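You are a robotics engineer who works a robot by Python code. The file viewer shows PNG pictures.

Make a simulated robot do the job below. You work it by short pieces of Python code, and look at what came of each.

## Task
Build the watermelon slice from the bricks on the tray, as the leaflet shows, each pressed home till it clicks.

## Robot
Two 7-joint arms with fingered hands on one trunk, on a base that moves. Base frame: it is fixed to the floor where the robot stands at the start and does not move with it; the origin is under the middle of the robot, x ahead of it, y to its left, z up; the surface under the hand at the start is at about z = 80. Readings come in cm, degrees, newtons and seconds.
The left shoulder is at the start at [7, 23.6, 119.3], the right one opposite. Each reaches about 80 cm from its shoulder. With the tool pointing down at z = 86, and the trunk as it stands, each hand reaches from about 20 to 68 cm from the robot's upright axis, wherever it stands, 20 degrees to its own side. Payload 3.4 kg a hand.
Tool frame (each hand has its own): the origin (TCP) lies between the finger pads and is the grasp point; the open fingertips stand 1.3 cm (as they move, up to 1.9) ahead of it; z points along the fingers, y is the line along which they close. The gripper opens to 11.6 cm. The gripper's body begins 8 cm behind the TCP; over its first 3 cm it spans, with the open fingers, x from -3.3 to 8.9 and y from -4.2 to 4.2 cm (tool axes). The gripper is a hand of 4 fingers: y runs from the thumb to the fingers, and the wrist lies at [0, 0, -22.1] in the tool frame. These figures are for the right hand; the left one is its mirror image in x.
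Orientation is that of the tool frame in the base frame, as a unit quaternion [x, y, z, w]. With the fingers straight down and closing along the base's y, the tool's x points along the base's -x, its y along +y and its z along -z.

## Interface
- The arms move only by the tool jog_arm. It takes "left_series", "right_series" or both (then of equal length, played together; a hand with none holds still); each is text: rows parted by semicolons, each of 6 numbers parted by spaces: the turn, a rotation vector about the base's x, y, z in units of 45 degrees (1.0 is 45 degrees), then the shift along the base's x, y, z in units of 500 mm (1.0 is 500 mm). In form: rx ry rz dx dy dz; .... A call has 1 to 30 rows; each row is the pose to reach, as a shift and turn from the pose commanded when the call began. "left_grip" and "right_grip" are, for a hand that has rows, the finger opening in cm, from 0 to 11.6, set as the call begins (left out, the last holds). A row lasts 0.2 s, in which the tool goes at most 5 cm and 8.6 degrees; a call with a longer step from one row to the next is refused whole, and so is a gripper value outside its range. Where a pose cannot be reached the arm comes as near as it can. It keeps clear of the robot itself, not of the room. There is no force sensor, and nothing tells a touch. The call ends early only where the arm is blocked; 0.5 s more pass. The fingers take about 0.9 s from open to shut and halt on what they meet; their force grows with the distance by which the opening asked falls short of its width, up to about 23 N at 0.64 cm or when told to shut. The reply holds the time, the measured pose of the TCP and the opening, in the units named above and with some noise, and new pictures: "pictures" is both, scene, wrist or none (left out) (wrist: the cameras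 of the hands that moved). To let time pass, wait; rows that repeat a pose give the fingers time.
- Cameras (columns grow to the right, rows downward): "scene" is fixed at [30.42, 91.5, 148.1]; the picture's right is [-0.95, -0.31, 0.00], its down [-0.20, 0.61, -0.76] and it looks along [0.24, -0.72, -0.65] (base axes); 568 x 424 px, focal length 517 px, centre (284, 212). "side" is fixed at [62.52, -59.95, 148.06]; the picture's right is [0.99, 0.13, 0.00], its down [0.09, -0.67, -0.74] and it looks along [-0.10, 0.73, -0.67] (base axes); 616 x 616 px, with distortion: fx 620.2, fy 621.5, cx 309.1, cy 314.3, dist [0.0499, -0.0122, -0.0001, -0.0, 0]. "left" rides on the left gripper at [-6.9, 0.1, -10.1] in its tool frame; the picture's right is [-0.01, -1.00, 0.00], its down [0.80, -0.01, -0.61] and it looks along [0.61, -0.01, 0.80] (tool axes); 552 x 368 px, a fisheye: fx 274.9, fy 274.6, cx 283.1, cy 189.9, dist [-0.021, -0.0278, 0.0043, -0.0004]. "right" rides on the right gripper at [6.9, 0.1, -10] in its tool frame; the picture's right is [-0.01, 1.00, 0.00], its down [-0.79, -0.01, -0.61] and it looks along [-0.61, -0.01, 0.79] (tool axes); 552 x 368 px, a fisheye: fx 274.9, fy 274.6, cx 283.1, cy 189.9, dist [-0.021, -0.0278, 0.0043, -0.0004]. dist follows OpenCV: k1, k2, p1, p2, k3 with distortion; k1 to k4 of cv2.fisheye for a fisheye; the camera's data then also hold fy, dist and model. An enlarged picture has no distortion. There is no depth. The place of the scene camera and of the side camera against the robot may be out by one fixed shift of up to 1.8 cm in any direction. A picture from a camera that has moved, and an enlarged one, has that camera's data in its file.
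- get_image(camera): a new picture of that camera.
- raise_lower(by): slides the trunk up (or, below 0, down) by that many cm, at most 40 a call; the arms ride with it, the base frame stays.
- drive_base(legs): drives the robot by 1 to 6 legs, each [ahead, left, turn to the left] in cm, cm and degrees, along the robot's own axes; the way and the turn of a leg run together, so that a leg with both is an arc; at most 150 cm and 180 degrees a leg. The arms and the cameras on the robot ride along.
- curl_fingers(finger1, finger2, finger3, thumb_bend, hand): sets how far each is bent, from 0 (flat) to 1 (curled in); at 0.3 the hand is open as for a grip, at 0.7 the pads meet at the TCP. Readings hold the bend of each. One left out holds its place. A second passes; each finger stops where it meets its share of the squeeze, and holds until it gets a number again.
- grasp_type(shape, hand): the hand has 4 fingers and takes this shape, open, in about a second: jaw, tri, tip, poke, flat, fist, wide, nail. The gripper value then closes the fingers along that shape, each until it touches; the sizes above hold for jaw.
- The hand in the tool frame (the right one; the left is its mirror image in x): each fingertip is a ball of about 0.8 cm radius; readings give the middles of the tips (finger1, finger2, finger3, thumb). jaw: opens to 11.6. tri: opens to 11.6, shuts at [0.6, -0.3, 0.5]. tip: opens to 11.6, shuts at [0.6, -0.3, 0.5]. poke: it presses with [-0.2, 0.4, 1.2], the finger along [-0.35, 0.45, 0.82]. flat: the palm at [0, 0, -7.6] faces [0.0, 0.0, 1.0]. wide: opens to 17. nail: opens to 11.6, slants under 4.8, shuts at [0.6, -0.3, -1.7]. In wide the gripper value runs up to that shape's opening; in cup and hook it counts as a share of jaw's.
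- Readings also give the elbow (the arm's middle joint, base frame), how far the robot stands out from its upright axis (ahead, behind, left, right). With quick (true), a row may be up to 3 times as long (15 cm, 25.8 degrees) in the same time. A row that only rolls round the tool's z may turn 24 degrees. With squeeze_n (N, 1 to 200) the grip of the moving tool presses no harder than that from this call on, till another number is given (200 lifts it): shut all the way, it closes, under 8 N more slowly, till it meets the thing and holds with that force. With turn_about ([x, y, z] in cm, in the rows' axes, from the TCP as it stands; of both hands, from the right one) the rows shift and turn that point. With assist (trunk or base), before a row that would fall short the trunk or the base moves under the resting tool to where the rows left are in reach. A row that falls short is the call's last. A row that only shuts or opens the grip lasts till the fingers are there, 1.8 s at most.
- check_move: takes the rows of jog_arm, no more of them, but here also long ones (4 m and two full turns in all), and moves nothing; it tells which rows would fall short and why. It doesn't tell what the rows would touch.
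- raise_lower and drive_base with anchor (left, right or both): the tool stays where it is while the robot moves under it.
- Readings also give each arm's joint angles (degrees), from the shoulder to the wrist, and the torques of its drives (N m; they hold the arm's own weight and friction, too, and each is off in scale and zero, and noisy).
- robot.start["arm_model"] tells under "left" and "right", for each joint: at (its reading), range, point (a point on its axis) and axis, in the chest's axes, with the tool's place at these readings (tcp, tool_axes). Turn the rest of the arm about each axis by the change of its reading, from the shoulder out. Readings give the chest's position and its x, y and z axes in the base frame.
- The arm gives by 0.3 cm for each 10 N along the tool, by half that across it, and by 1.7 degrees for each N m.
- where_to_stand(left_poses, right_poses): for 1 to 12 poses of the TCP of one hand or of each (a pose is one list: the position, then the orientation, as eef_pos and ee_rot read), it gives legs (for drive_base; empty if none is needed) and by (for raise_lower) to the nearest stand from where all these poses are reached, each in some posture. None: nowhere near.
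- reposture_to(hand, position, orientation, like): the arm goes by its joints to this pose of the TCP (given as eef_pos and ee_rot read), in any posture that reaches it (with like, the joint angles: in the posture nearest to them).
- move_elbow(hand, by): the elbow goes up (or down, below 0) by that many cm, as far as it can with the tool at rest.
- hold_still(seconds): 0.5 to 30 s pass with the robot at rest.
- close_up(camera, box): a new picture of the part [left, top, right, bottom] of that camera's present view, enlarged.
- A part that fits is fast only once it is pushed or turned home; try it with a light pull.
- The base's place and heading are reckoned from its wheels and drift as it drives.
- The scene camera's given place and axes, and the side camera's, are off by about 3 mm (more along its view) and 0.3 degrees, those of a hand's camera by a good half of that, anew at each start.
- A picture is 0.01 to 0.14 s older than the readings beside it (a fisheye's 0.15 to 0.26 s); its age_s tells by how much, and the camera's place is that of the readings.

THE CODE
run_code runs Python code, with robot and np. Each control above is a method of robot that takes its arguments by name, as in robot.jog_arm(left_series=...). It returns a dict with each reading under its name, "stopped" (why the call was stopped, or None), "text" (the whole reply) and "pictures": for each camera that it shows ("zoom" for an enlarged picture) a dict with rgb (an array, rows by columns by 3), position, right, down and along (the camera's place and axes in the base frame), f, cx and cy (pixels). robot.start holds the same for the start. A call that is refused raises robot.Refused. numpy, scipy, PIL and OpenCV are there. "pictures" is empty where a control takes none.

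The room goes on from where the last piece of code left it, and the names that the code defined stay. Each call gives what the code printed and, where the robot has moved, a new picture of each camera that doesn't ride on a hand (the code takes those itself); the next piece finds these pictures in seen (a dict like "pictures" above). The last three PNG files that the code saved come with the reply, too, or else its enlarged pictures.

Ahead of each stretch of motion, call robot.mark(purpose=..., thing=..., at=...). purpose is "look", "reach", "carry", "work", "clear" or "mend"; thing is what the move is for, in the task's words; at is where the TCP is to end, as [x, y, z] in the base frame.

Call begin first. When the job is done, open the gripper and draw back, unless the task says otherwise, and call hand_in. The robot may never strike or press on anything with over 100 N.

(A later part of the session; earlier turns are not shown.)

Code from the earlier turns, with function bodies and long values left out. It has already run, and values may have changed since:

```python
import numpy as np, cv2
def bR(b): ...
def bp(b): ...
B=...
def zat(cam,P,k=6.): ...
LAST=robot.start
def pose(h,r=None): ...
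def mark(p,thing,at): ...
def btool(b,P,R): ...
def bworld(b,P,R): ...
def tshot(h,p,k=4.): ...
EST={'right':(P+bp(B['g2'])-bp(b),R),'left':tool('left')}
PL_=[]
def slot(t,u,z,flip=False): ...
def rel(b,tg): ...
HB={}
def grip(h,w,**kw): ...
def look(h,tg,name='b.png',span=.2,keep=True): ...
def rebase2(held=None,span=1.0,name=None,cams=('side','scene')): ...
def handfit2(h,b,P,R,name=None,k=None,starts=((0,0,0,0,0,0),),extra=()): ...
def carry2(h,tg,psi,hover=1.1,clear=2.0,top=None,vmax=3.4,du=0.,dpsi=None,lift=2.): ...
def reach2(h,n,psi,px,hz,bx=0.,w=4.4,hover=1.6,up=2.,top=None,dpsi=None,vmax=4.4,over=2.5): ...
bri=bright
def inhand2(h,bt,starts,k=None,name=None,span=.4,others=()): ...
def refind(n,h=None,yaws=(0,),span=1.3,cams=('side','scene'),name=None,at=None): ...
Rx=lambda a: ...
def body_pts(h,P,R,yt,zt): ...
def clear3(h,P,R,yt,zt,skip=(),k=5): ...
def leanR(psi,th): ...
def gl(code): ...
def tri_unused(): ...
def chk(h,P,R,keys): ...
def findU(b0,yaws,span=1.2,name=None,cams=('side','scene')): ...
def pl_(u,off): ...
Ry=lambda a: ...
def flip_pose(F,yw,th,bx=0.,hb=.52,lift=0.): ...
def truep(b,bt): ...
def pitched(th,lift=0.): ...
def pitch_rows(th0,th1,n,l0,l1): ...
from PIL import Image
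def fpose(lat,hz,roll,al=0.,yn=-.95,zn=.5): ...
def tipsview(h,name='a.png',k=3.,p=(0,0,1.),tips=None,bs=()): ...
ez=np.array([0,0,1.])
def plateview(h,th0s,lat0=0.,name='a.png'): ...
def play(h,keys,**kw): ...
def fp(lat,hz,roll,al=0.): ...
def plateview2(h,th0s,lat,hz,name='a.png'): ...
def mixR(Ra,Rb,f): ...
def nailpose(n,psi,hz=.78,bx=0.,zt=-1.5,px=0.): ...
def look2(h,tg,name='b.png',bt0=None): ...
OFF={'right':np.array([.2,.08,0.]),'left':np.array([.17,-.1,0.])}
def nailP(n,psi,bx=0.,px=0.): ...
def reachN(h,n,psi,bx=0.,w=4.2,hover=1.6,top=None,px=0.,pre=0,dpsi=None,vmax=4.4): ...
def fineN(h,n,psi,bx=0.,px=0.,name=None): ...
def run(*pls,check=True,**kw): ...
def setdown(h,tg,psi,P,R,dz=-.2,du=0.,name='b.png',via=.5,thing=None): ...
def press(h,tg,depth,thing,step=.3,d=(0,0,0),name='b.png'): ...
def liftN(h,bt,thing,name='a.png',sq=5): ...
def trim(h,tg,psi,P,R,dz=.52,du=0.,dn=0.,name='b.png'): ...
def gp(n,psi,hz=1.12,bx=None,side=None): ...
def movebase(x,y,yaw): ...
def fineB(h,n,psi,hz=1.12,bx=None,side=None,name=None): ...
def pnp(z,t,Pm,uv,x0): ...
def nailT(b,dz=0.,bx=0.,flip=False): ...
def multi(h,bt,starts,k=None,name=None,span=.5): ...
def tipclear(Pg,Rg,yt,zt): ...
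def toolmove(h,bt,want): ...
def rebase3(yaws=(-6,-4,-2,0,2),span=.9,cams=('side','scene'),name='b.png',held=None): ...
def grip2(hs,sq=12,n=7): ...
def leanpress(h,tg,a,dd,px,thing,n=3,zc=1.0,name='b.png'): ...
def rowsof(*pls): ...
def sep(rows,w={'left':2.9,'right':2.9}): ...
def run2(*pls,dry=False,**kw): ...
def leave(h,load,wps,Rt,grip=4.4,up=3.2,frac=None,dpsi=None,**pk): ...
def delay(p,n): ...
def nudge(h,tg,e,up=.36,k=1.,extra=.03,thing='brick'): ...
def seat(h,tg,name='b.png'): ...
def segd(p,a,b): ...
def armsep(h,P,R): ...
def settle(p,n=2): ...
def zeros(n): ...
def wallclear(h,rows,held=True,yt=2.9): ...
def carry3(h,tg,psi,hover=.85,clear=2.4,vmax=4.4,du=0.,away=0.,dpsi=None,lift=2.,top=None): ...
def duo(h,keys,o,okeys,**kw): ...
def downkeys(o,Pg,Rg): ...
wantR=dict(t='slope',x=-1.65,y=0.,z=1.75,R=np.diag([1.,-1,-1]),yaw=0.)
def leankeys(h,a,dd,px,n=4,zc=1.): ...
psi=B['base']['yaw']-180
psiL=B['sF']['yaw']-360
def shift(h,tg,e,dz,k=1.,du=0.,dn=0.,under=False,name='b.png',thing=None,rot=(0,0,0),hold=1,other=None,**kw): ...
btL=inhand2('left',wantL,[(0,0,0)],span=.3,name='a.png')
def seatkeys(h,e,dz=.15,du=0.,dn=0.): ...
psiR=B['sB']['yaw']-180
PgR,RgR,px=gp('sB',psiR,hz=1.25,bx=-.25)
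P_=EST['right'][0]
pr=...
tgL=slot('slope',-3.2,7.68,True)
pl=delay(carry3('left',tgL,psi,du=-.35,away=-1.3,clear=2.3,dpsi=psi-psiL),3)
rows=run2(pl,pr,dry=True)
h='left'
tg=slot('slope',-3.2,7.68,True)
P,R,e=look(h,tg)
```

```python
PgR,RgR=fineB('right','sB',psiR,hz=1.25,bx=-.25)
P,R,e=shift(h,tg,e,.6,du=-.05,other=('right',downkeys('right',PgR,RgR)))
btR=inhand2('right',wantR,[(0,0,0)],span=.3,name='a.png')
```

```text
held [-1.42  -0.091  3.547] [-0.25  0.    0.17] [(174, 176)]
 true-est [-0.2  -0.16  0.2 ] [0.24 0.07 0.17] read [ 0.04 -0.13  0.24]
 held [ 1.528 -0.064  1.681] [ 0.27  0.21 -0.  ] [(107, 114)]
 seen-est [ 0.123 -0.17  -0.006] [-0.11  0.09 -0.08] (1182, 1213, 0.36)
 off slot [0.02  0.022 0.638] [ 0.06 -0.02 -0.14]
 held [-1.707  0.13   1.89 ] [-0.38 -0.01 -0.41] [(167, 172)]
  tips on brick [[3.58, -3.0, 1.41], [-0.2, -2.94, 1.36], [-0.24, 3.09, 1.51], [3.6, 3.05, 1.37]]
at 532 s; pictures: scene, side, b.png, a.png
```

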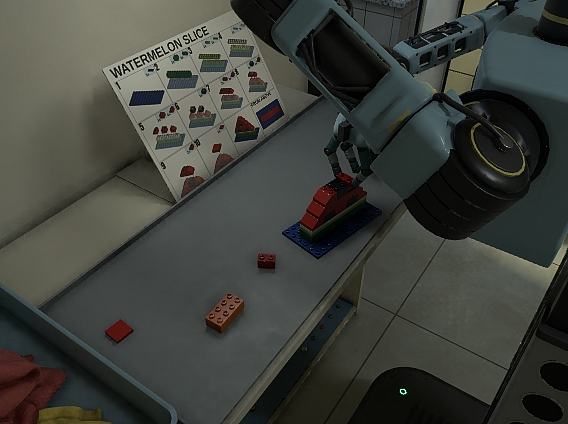

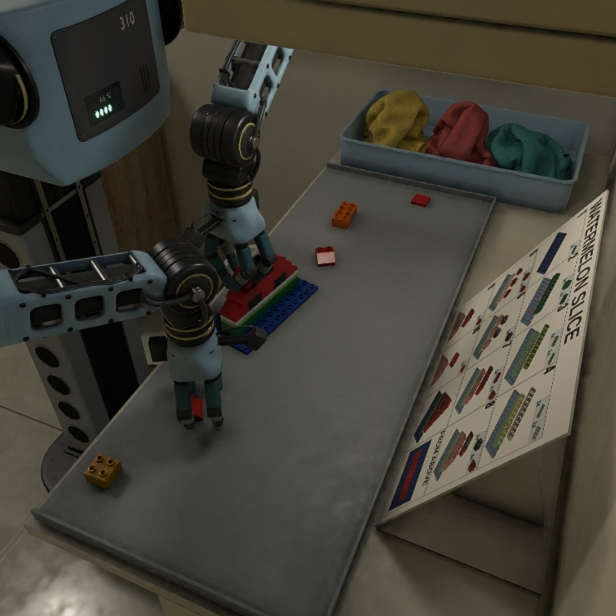

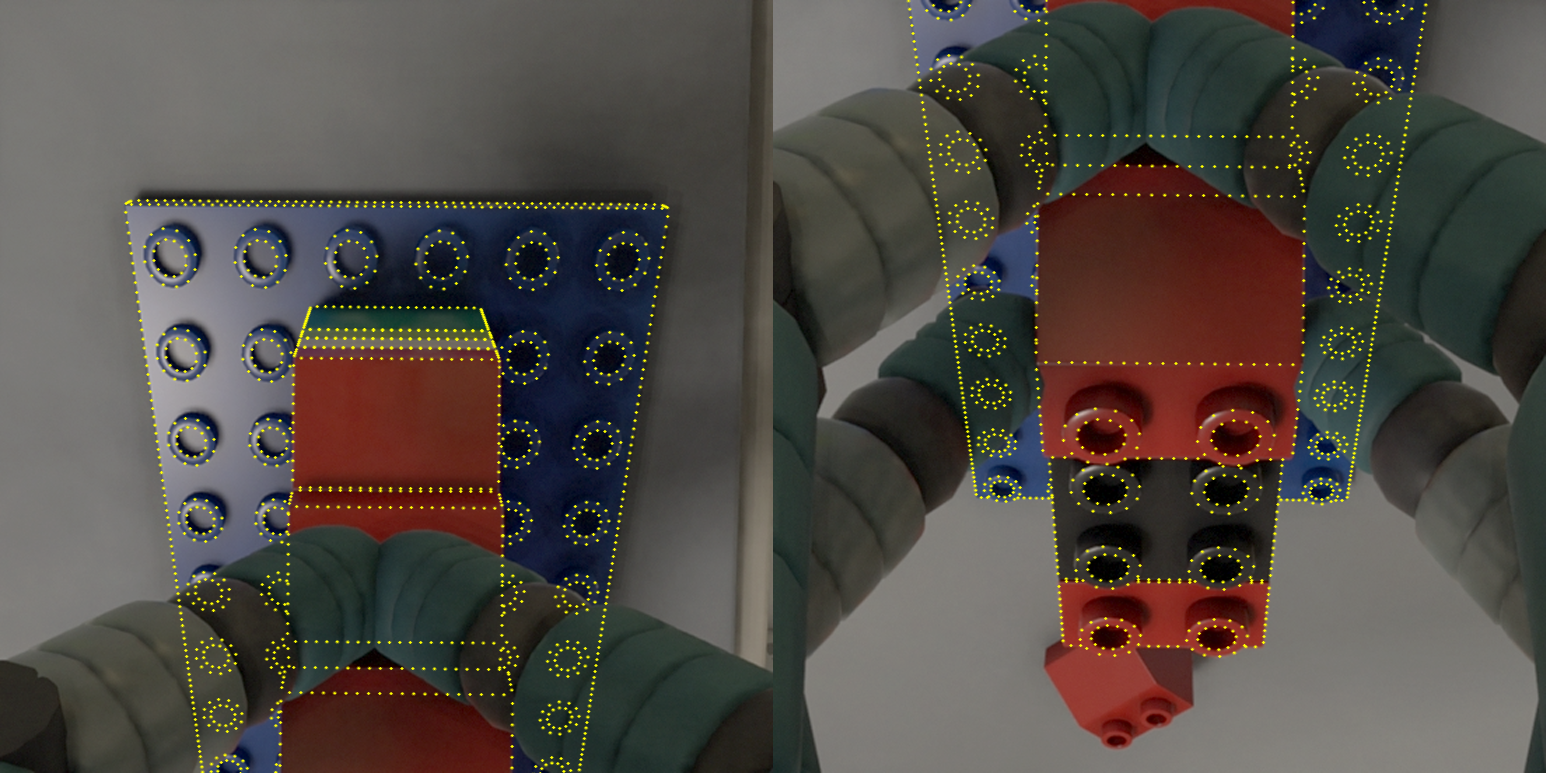

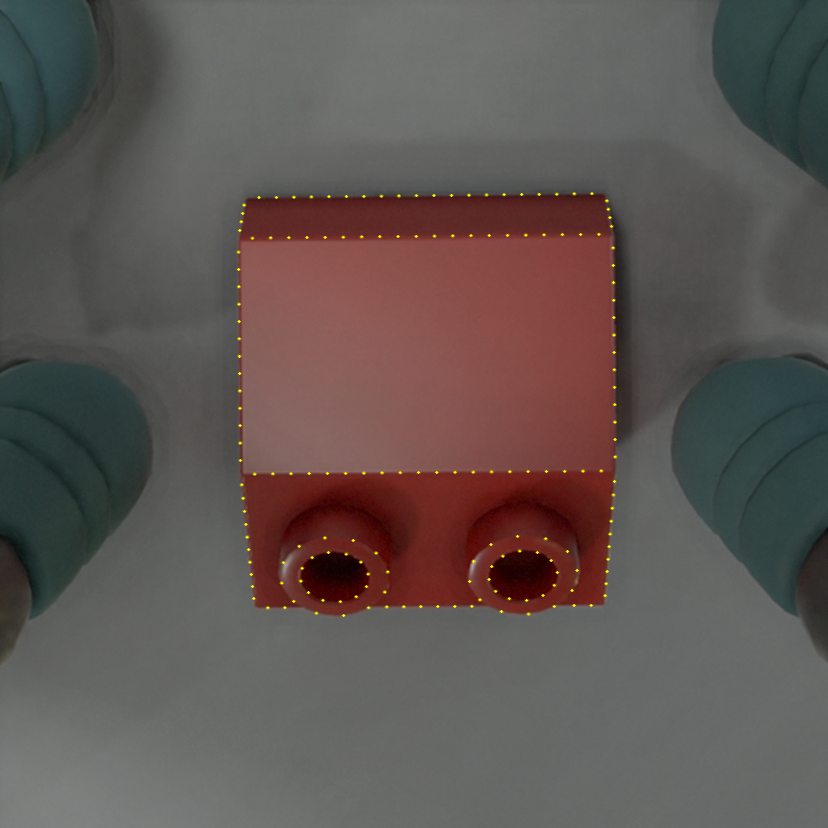

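```python
import inspect
print(pose('right'),EST['right'],LAST['right_fingertips'])
print({k:(round(v['x'],2),round(v['y'],2),round(v['z'],2),round(v['yaw'],1)) for k,v in B.items()})
```

```text
(array([41.84, -7.69, 82.74]), array([[ 0.97 ,  0.244, -0.002],
       [ 0.244, -0.97 ,  0.002],
       [-0.002, -0.002, -1.   ]])) (array([41.546, -7.855, 82.708]), array([[ 0.968,  0.249,  0.   ],
       [ 0.249, -0.968,  0.   ],
       [ 0.   ,  0.   , -1.   ]])) [[1.89, 3.09, 0.46], [-1.89, 3.06, 0.51], [-1.97, -2.97, 0.4], [1.87, -2.95, 0.54]]
{'sB': (np.float64(39.95), np.float64(-8.27), np.float64(80.96), np.float64(14.6)), 'ye': (np.float64(31.87), np.float64(-19.3), np.float64(80.96), np.float64(-13.2)), 'sF': (np.float64(61.6), np.float64(24.19), np.float64(80.96), np.float64(102.6)), 'sG': (np.float64(54.33), np.float64(28.64), np.float64(80.96), np.float64(-73.4)), 'or': (np.float64(56.58), np.float64(42.41), np.float64(80.96), np.float64(-103.4)), 'ti': (np.float64(71.31), np.float64(50.83), np.float64(80.96), np.float64(-20.2)), 'base': (np.float64(45.46), np.float64(14.29), np.float64(80.96), np.float64(62.5))}
at 532 s; pictures: none, as the robot has not moved
```

```python
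print([(bR(btR).T@(np.array(t)-bp(btR))).round(2).tolist() for t in LAST['right_fingertips']])
keys=seatkeys(h,e,du=-.02)
mark('work','seat the red slope',keys[-1][0])
Pq,Rq=EST['right']
r=duo(h,keys,'right',[(Pq-ez*.08,Rq)],right_grip=0,squeeze_n=12)
print(r['time_s'],r['right_gripper_width'],r['right_fingertips'])
P,R,e=look2(h,tg)
HB['right']=inhand2('right',btR,[(0,0,0)],span=.3,name='a.png')
```

```text
[[3.58, -3.0, 1.41], [-0.2, -2.94, 1.36], [-0.24, 3.09, 1.51], [3.6, 3.05, 1.37]]
538.2 0.82 [[1.87, 0.62, 0.34], [-1.91, 2.1, 0.48], [-1.92, -2.14, 0.41], [1.87, -0.45, 0.34]]
 seen-est [ 0.113 -0.086  0.081] [-0.07  0.13 -0.05] (1181, 1214, 0.34)
 off slot [-0.041 -0.005  0.384] [ 0.04  0.81 -0.03] [(110, 118)] load 0.17 read-seen [ 0.1   0.04 -0.08]
 held [-1.725  0.009  1.682] [ 0.12  0.15 -0.45] [(114, 126)]
  tips on brick [[3.59, -0.64, 1.33], [-0.2, -2.09, 1.21], [-0.17, 2.15, 1.27], [3.6, 0.43, 1.33]]
at 541 s; pictures: scene, side, b.png, a.png
```

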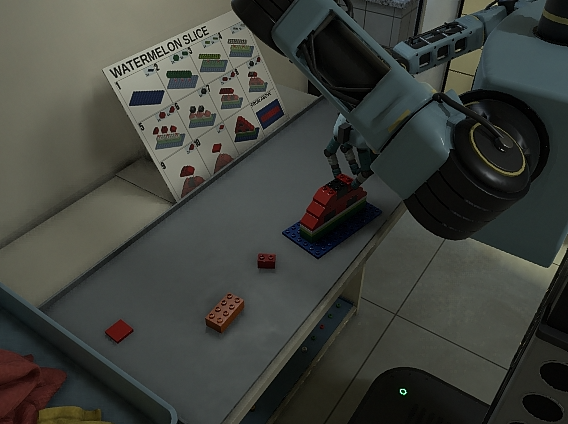

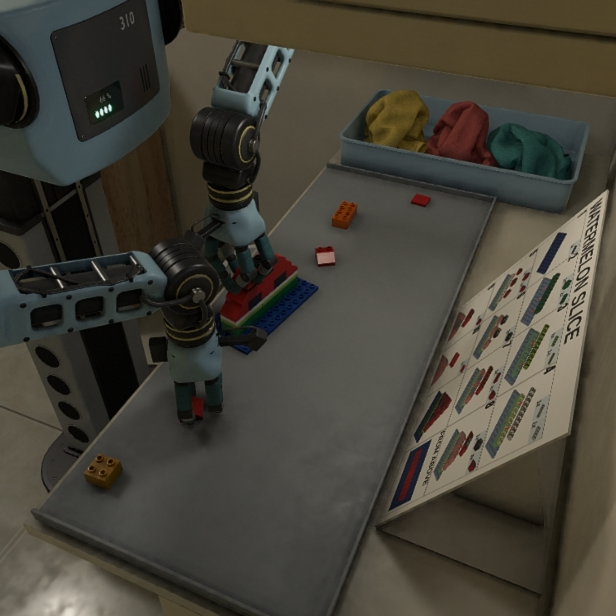

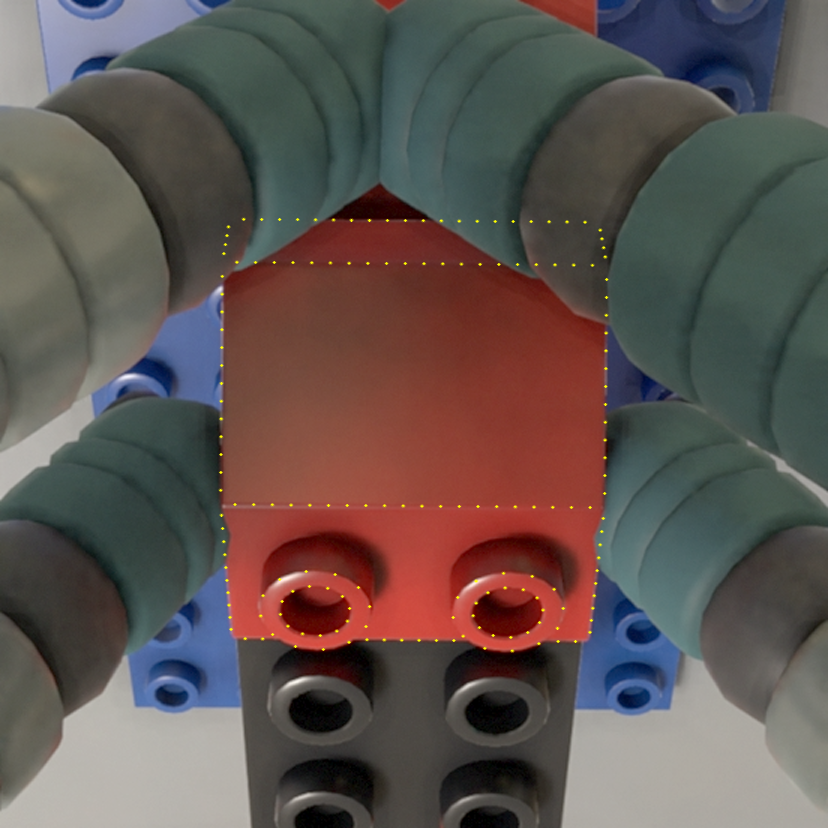

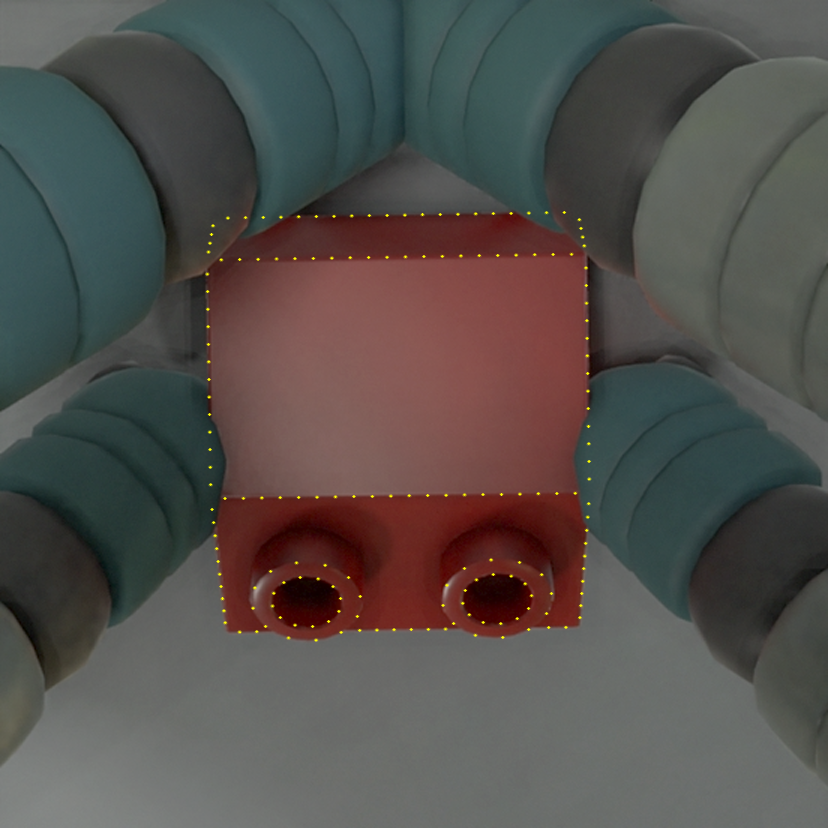

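```python
P,R,e=leanpress(h,tg,-3.5,1.05,1.9,'red slope',n=4)
z=zat('side',bp(tg)+[0,0,1],7); Image.fromarray(z['rgb']).save('a.png') if isinstance(z,dict) else None
```

```text
[[-1.91, 0.75, 0.44], [1.9, 2.13, 0.47], [1.91, -2.06, 0.43], [-1.77, -0.32, 0.37]] [4.14, 0.01, 1.19, -0.3, 0.17, 0.83, 0.02]
 seen-est [0.074 0.058 0.012] [-0.31 -0.3  -0.12] (1155, 1187, 0.42)
 off slot [-0.008 -0.001  0.087] [-0.01 -0.28 -0.12] [(129, 138)] load 0.69 read-seen [ 0.14 -0.1  -0.01]
at 545 s; pictures: scene, side, b.png, a.png
```

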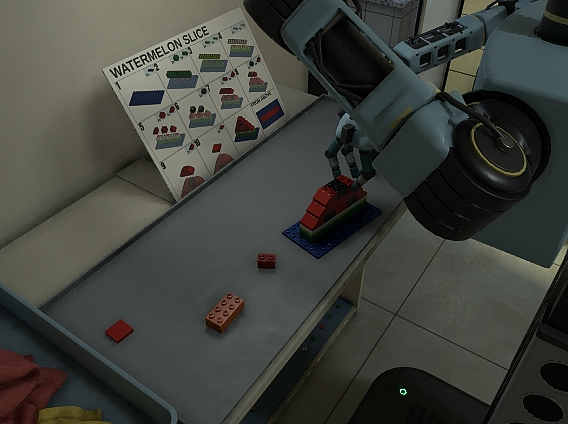

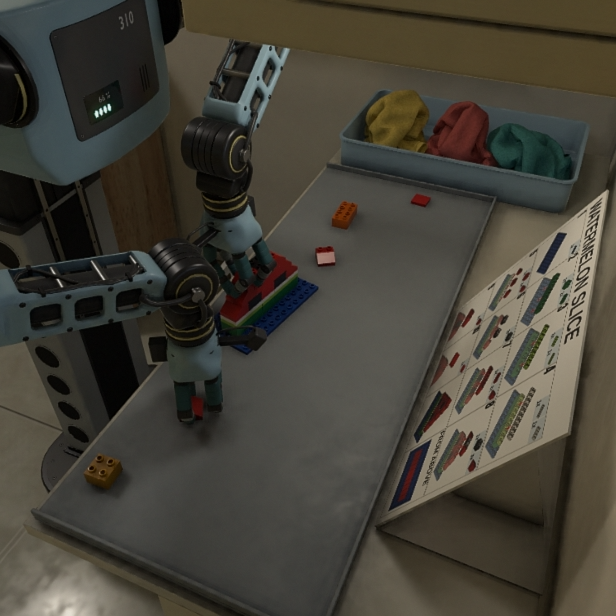

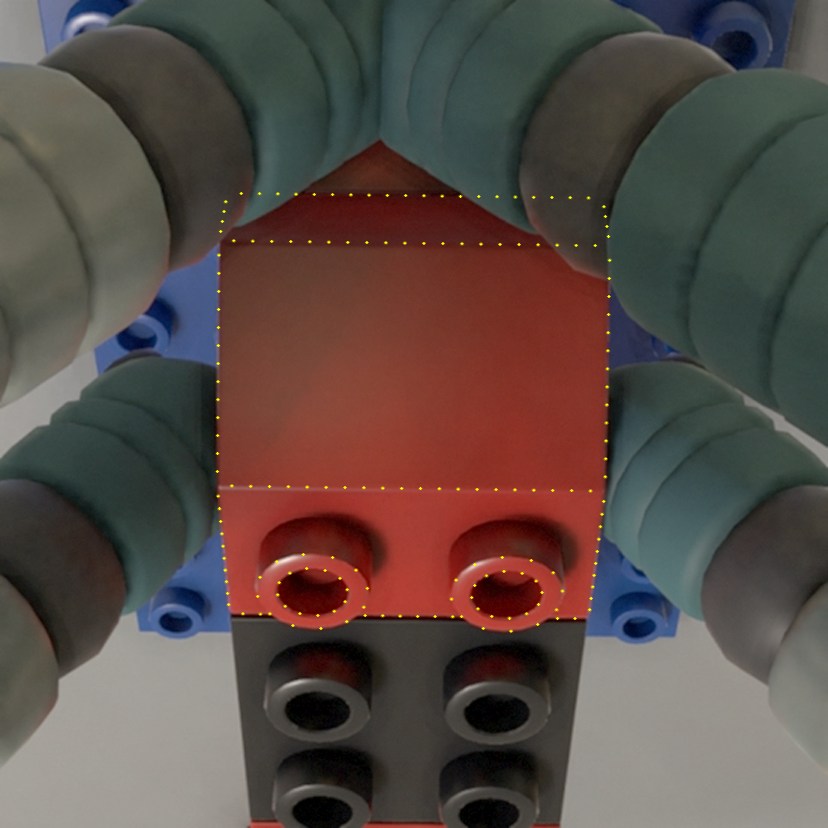

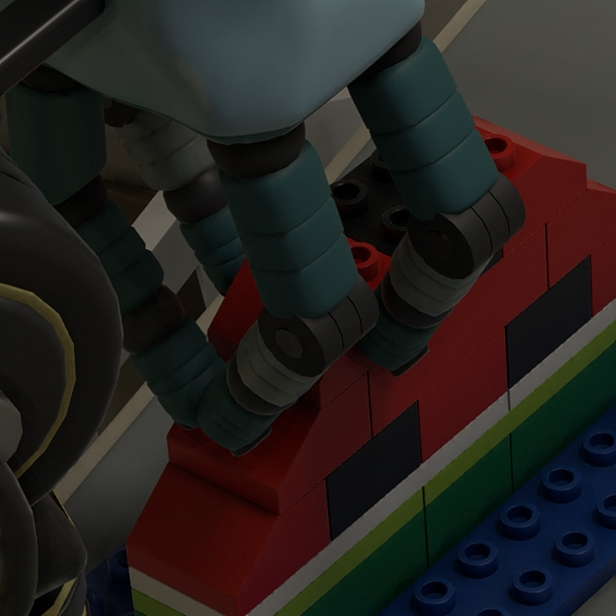

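```python
k2=[b for b in PL_ if b['t']!='slope' and abs(b['z']-tg['z'])<.1][0]; print(k2)
b=handfit2(h,k2,P,R,name='b.png'); print(*rel(b,k2),b['q'])
z=tshot(h,R.T@(bp(tg)+bR(tg)@[-1.6,0,1.92]-P),6); Image.fromarray(bri(z['rgb']) if False else z['rgb']).resize((1104,int(1104*z['rgb'].shape[0]/z['rgb'].shape[1]))).save('a.png')
```

```text
{'t': 'b2', 'x': np.float64(45.4593595858935), 'y': np.float64(14.290241434623283), 'z': np.float64(88.63826827239768), 'yaw': np.float64(62.49000888092736)}
[ 0.004 -0.01   0.053] [-0.    0.38 -0.06] [(135, 175)]
at 548 s; pictures: b.png, a.png
```

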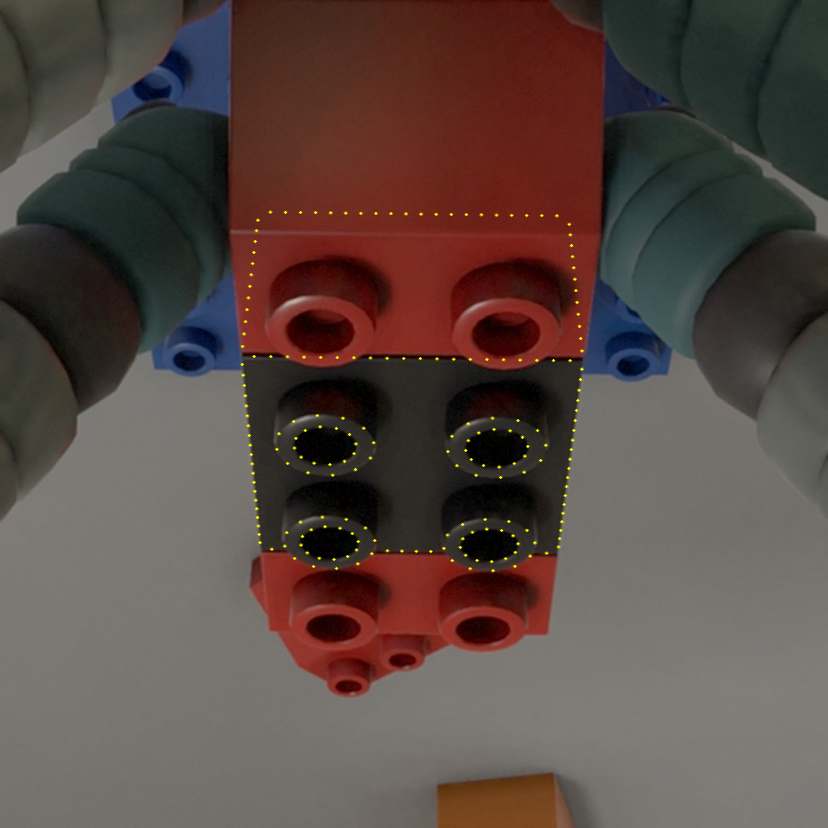

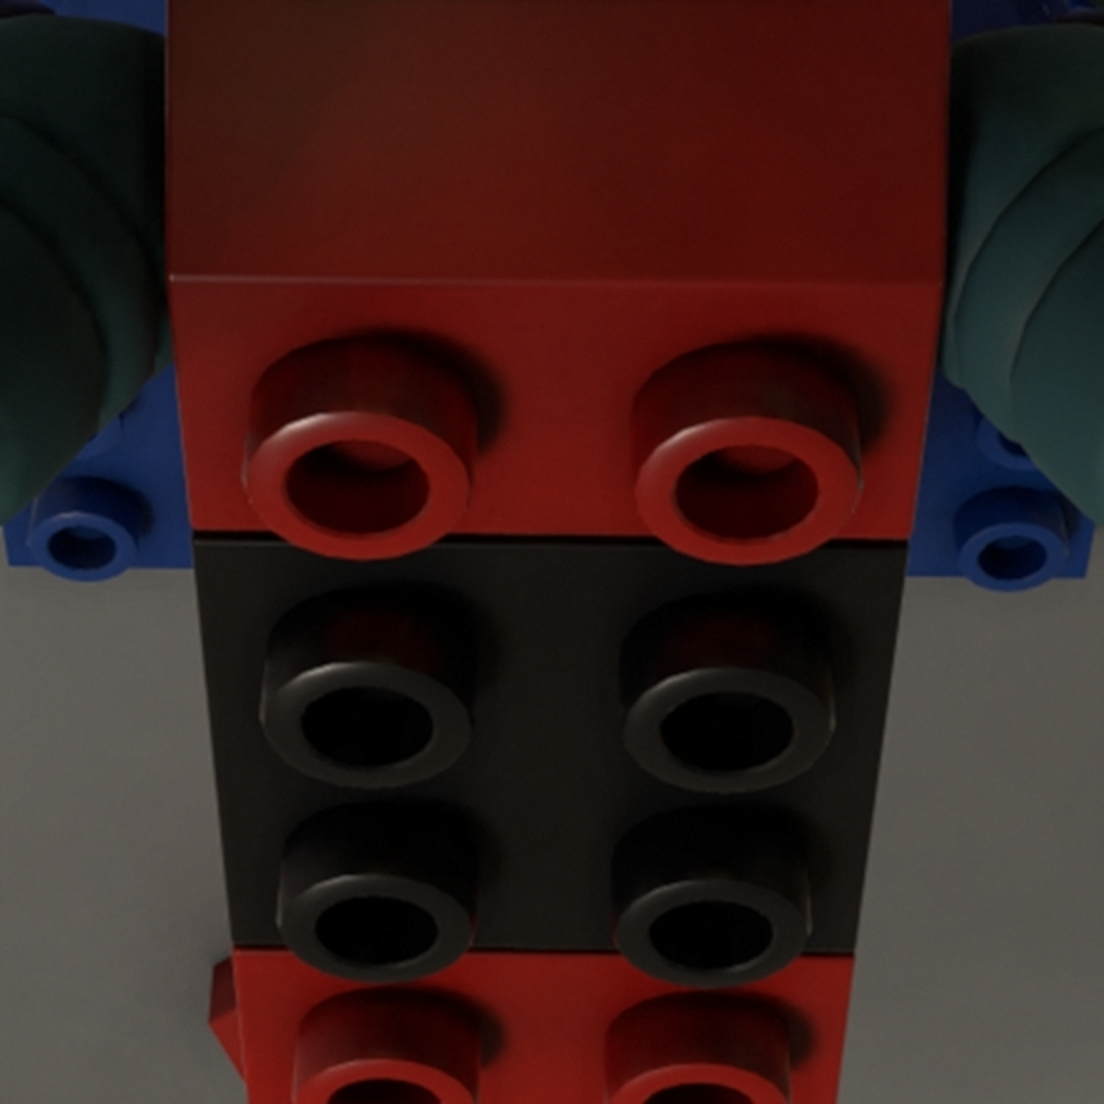

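```python
PL_.append(dict(tg)); B.pop('sF')
psiG=B['sG']['yaw']; Pg,Rg,px=gp('sG',psiG,hz=1.25,bx=-.25); print(Pg,px,EST['left'][0])
wp=Pg.copy(); wp[2]=EST['left'][0][2]+.79+3.0
pl=settle(leave('left',.69,[wp,Pg+ez*1.6],Rg,up=3.3),2)
rows=run2(pl,dry=True); print(wallclear('left',rows['left'],held=False))
for w,d in rows['left']: print((EST['left'][0]+d).round(1),np.degrees(w).round(1))
```

```text
[54.805 27.063 82.708] 1.9 [43.167 10.178 89.313]
14 rows, sep [5.1, 5.0, 4.4, 5.9, 8.9, 12.4, 16.3, 20.4, 24.3, 24.1, 23.5, 23.4, 23.4, 23.4] every row is in reach
left fingertips at the last pose, as now bent (base frame): [[56.4, 25.3, 83.8], [56.5, 29.3, 83.8], [52.5, 28.1, 83.8], [55.3, 25.1, 83.9]]
[0.4, 0.4, 0.4, 1.21, 1.03, 0.93, 0.93, 2.74, 4.64, 5.06, 5.09, 5.09, 5.09, 5.09]
[43.2 10.2 89.7] [0. 0. 0.]
[43.2 10.2 90.1] [0. 0. 0.]
[43.2 10.2 92.3] [-0.   0.   0.1]
[44.7 12.4 93.4] [-0.5  0.1  5.8]
[46.7 15.3 93.3] [-1.1  0.2 13.4]
[48.7 18.2 93.3] [-1.7  0.3 21. ]
[50.7 21.1 93.2] [-2.3  0.4 28.6]
[52.7 24.  93.2] [-2.9  0.5 36.2]
[54.6 26.7 92.8] [-3.4  0.6 43.2]
[54.8 27.1 89.1] [-3.5  0.6 44.2]
[54.8 27.1 85.6] [-3.5  0.6 44.2]
[54.8 27.1 84.3] [-3.5  0.6 44.2]
[54.8 27.1 84.3] [-3.5  0.6 44.2]
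[54.8 27.1 84.3] [-3.5  0.6 44.2]
at 550 s; pictures: scene, side
```

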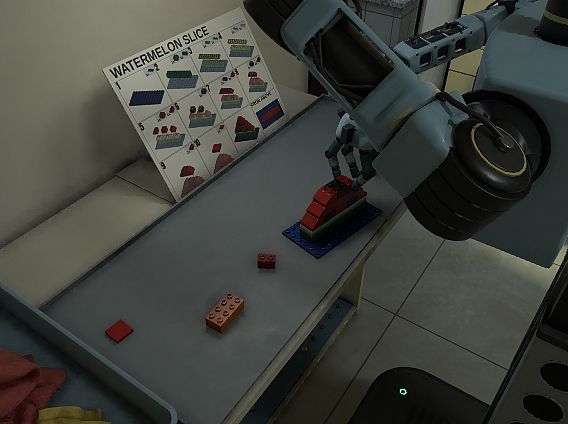

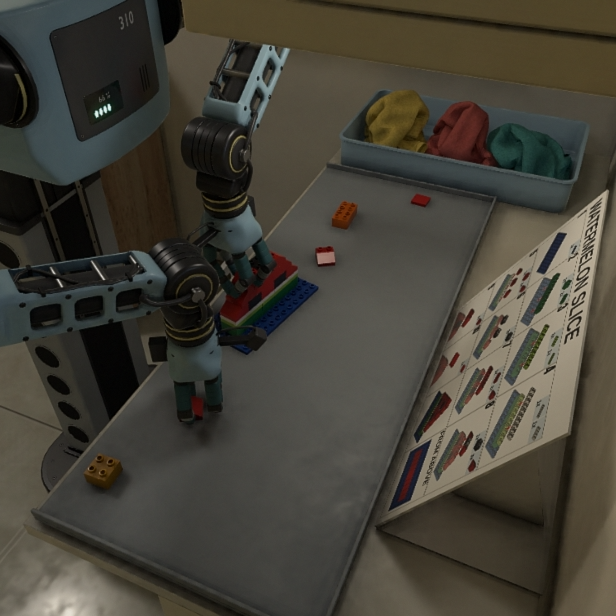

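```python
mark('reach','red slope',Pg)
r=run2(pl)
Pg,Rg=fineB('left','sG',psiG,hz=1.25,bx=-.25,name='a.png'); print(Pg,EST['left'][0])
rebase2(span=.4,name='b.png')
```

```text
left 14 rows t=553.0 sep 4.4 read-est [ 0.29 -0.17 -0.04] [ 0.02 -0.16 -0.08] w 4.38
 held [ 1.745 -0.046  3.367] [ 0.11 -0.4   0.18] [(172, 175)]
 true-est [ 0.08 -0.1   0.01] [0.42 0.01 0.18] read [ 0.29 -0.17 -0.04]
[54.805 27.063 82.708] [54.882 26.963 84.313]
 plate moved [0.004 0.015 0.   ] -0.07 [(703, 934), (815, 924)]
at 554 s; pictures: scene, side, a.png, b.png
```

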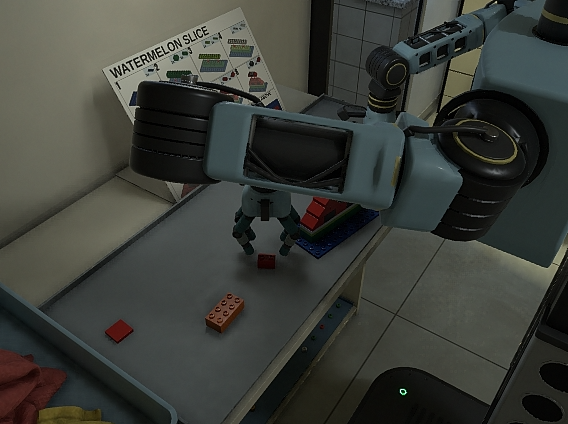

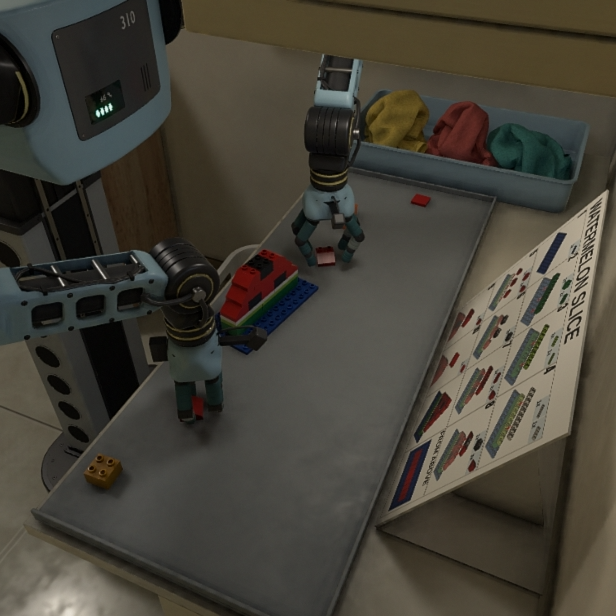

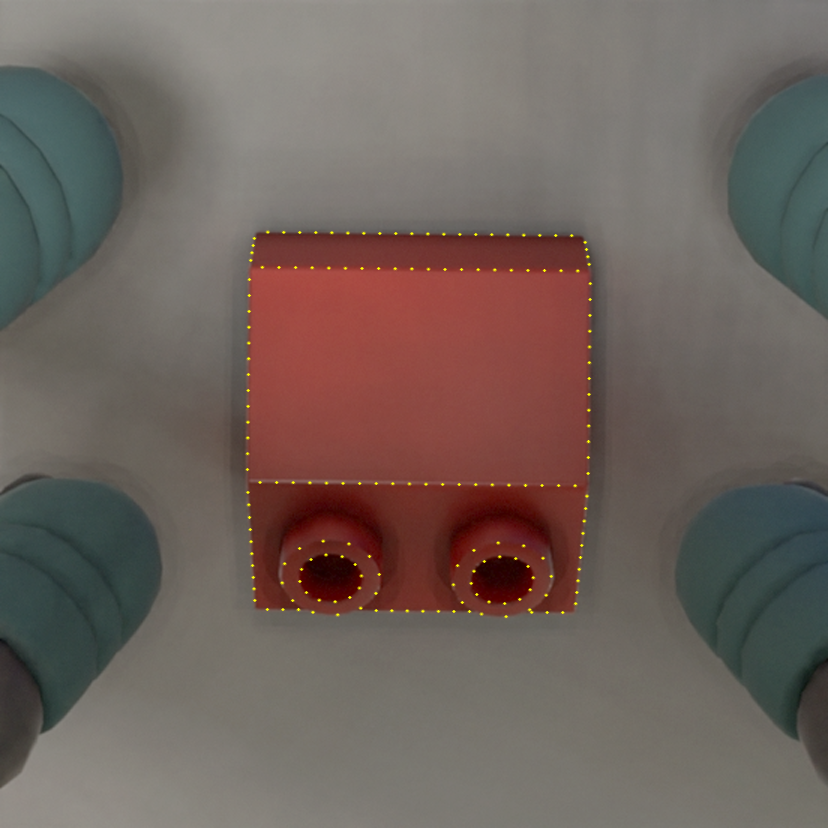

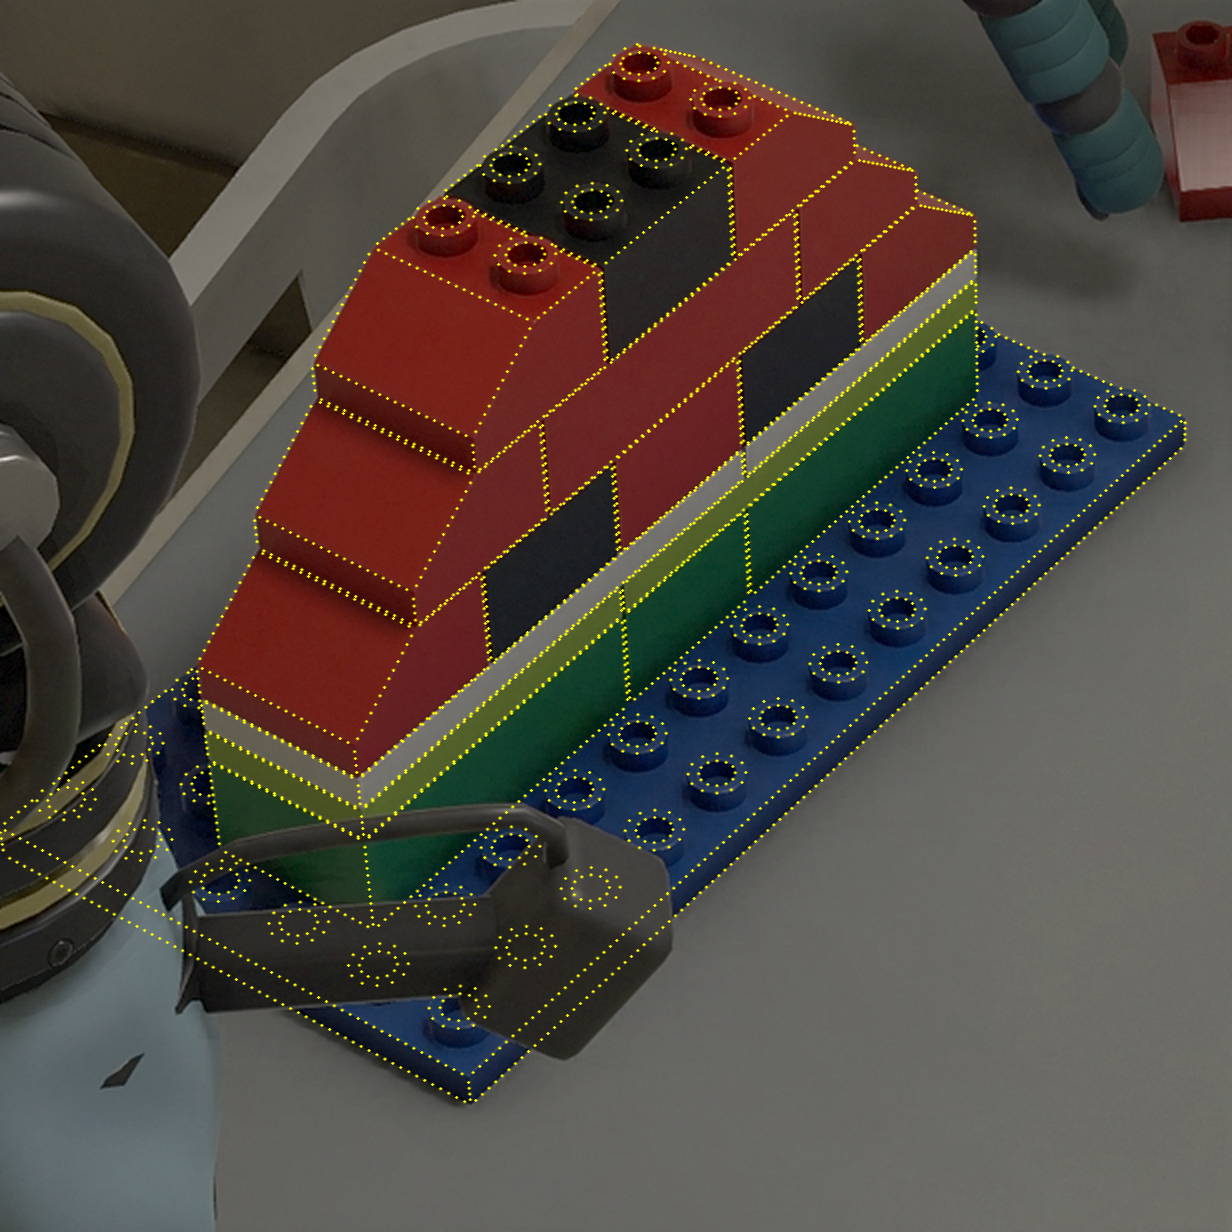

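```python
mark('reach','red slope',Pg)
play('left',downkeys('left',Pg,Rg)[:4])
btL=btool(B['sG'],*EST['left'])
r=grip('left',0,squeeze_n=12)
HB['left']=inhand2('left',btL,[(0,0,0)],span=.3,name='a.png'); print(r['time_s'],r['left_fingertips'])
```

```text
left grip 0 -> 0.63 t 560.0 [[-1.91, 0.74, 0.35], [1.91, 2.07, 0.43], [1.83, -2.09, 0.45], [-1.81, -0.32, 0.42]]
 held [ 1.686 -0.048  1.783] [-0.33 -0.28 -0.08] [(110, 114)]
  tips on brick [[3.6, 0.79, 1.41], [-0.21, 2.13, 1.34], [-0.14, -2.03, 1.35], [3.5, -0.27, 1.35]]
560.0 [[-1.91, 0.74, 0.35], [1.91, 2.07, 0.43], [1.83, -2.09, 0.45], [-1.81, -0.32, 0.42]]
at 560 s; pictures: scene, side, a.png
```

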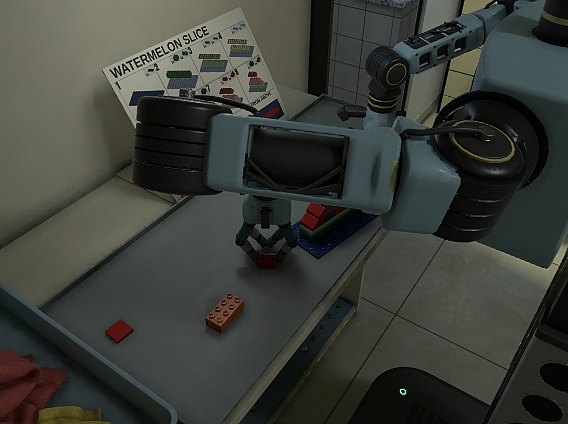

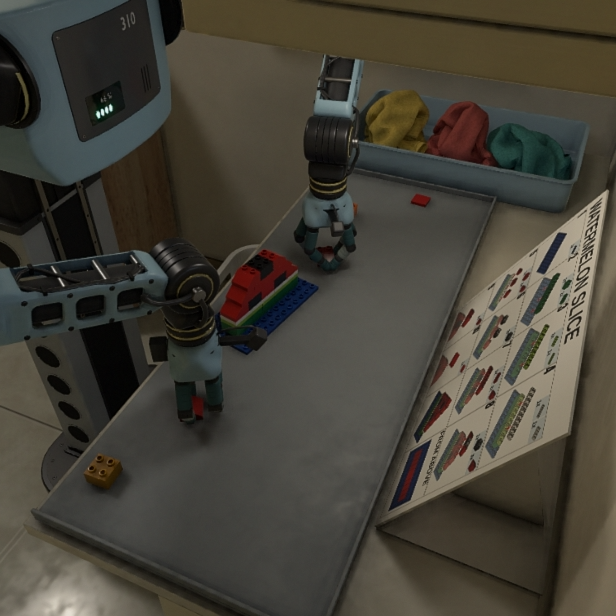

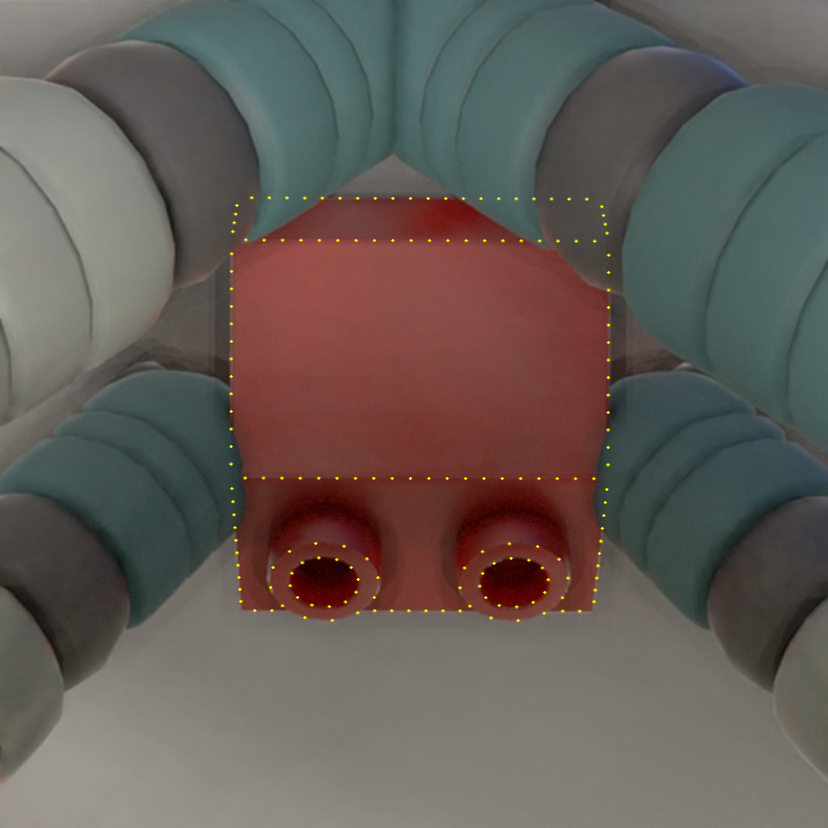

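```python
h='left'; psi=B['base']['yaw']-180; tg=slot('slope',-1.6,9.6,True)
pl=carry3(h,tg,psi,hover=.8,clear=1.4)
rows=run2(pl,dry=True); wc=wallclear(h,rows[h]); print(wc)
for w,d in rows['left']: print((EST['left'][0]+d).round(1),np.degrees(w).round(1))
if min(wc)>.3:
    mark('carry','red slope',pl['end'][0]); r=run2(pl)
    rebase2(span=.4,held=bworld(HB[h],*EST[h]))
    tg=slot('slope',-1.6,9.6,True); P,R,e=look(h,tg); OFF[h]=pose(h)[0]-P
```

```text
12 rows, sep [23.4, 24.0, 24.5, 21.7, 17.8, 14.1, 10.7, 7.6, 5.9, 5.7, 5.7, 5.7] every row is in reach
left fingertips at the last pose, as now bent (base frame): [[43.9, 9.2, 92.7], [46.9, 12.0, 92.7], [43.2, 13.9, 92.7], [43.0, 9.8, 92.7]]
[7.16, 7.14, 7.2, 7.14, 4.99, 2.8, 1.81, 1.81, 1.23, 0.41, 0.41, 0.41]
[54.8 27.1 85. ] [ 0.   0.  -0.4]
[54.8 27.1 89.2] [ 0.   0.  -1.2]
[54.8 27.  93.2] [ 0.   0.  -2.1]
[53.4 25.  94.5] [ 0.1  0.1 -7.6]
[51.4 22.2 94.5] [  0.1   0.1 -15.2]
[49.5 19.4 94.5] [  0.2   0.2 -22.8]
[47.5 16.5 94.5] [  0.2   0.2 -30.3]
[45.6 13.7 94.5] [  0.3   0.3 -37.9]
[44.2 11.7 93.9] [  0.3   0.3 -43.3]
[44.  11.4 93.1] [  0.3   0.3 -44.1]
[44.  11.4 93.1] [  0.3   0.3 -44.1]
[44.  11.4 93.1] [  0.3   0.3 -44.1]
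left 12 rows t=564.6 sep 5.7 read-est [ 0.06 -0.21  0.04] [ 0.07 -0.28 -0.18] w 0.63
 plate moved [0.002 0.002 0.   ] -0.0 [(701, 934), (1085, 1146)]
 held [ 1.68  -0.042  1.762] [-0.39  0.34  0.06] [(108, 115)]
 seen-est [ 0.015 -0.166  0.059] [-0.13 -0.39  0.01] (1173, 1191, 0.35)
 off slot [-0.147 -0.112  0.882] [-0.47 -0.69 -0.12]
at 567 s; pictures: scene, side, b.png
```

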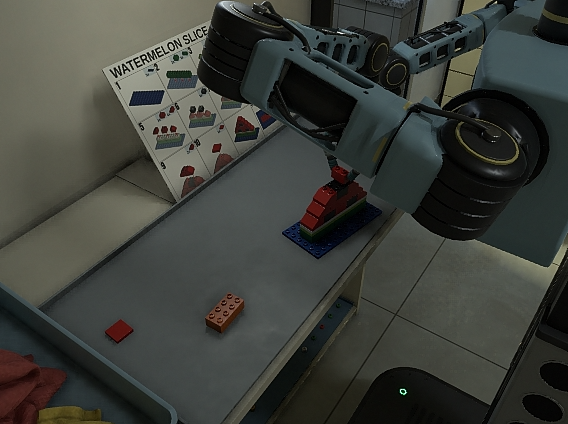

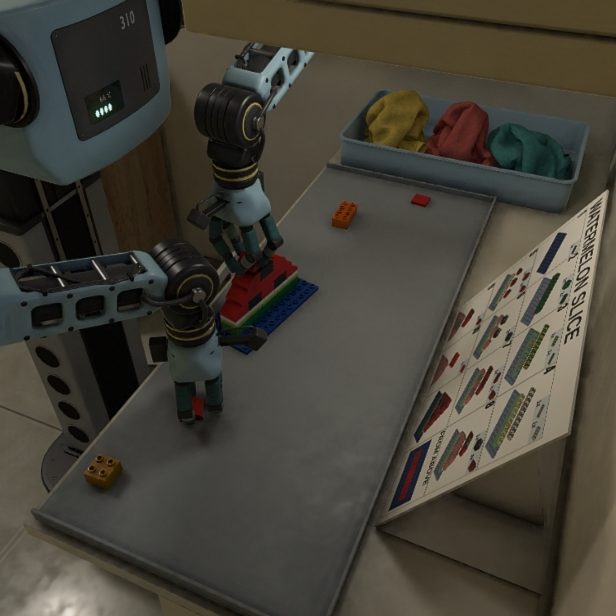

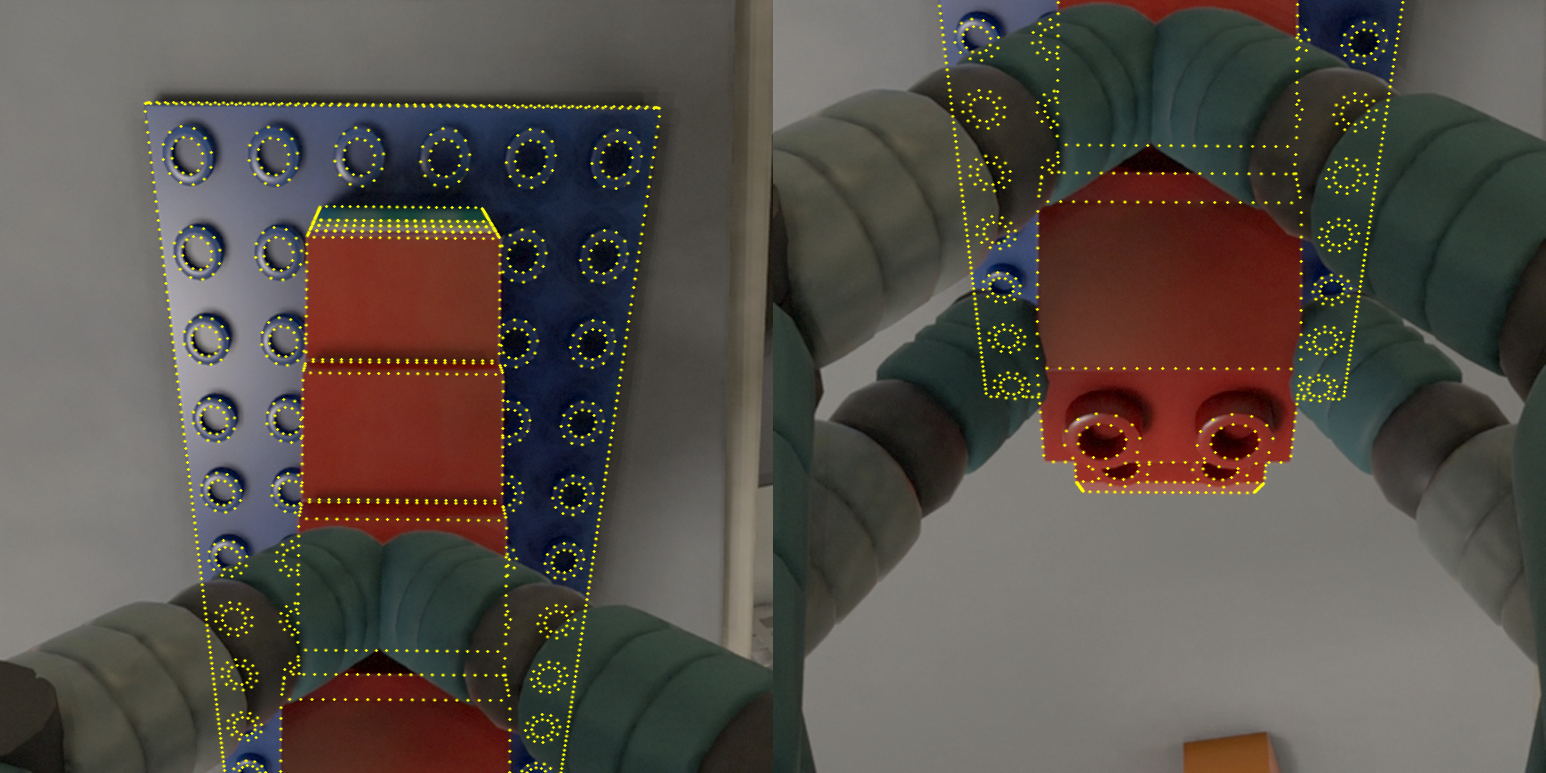

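```python
P,R,e=shift(h,tg,e,.6,thing='red slope',hold=2)
```

```text
held [ 1.672 -0.043  1.757] [-0.35  0.18  0.09] [(108, 115)]
 seen-est [ 0.008 -0.104  0.02 ] [-0.13 -0.4   0.  ] (1189, 1213, 0.35)
 off slot [0.043 0.036 0.566] [-0.44 -0.54 -0.16]
at 568 s; pictures: scene, side, b.png
```

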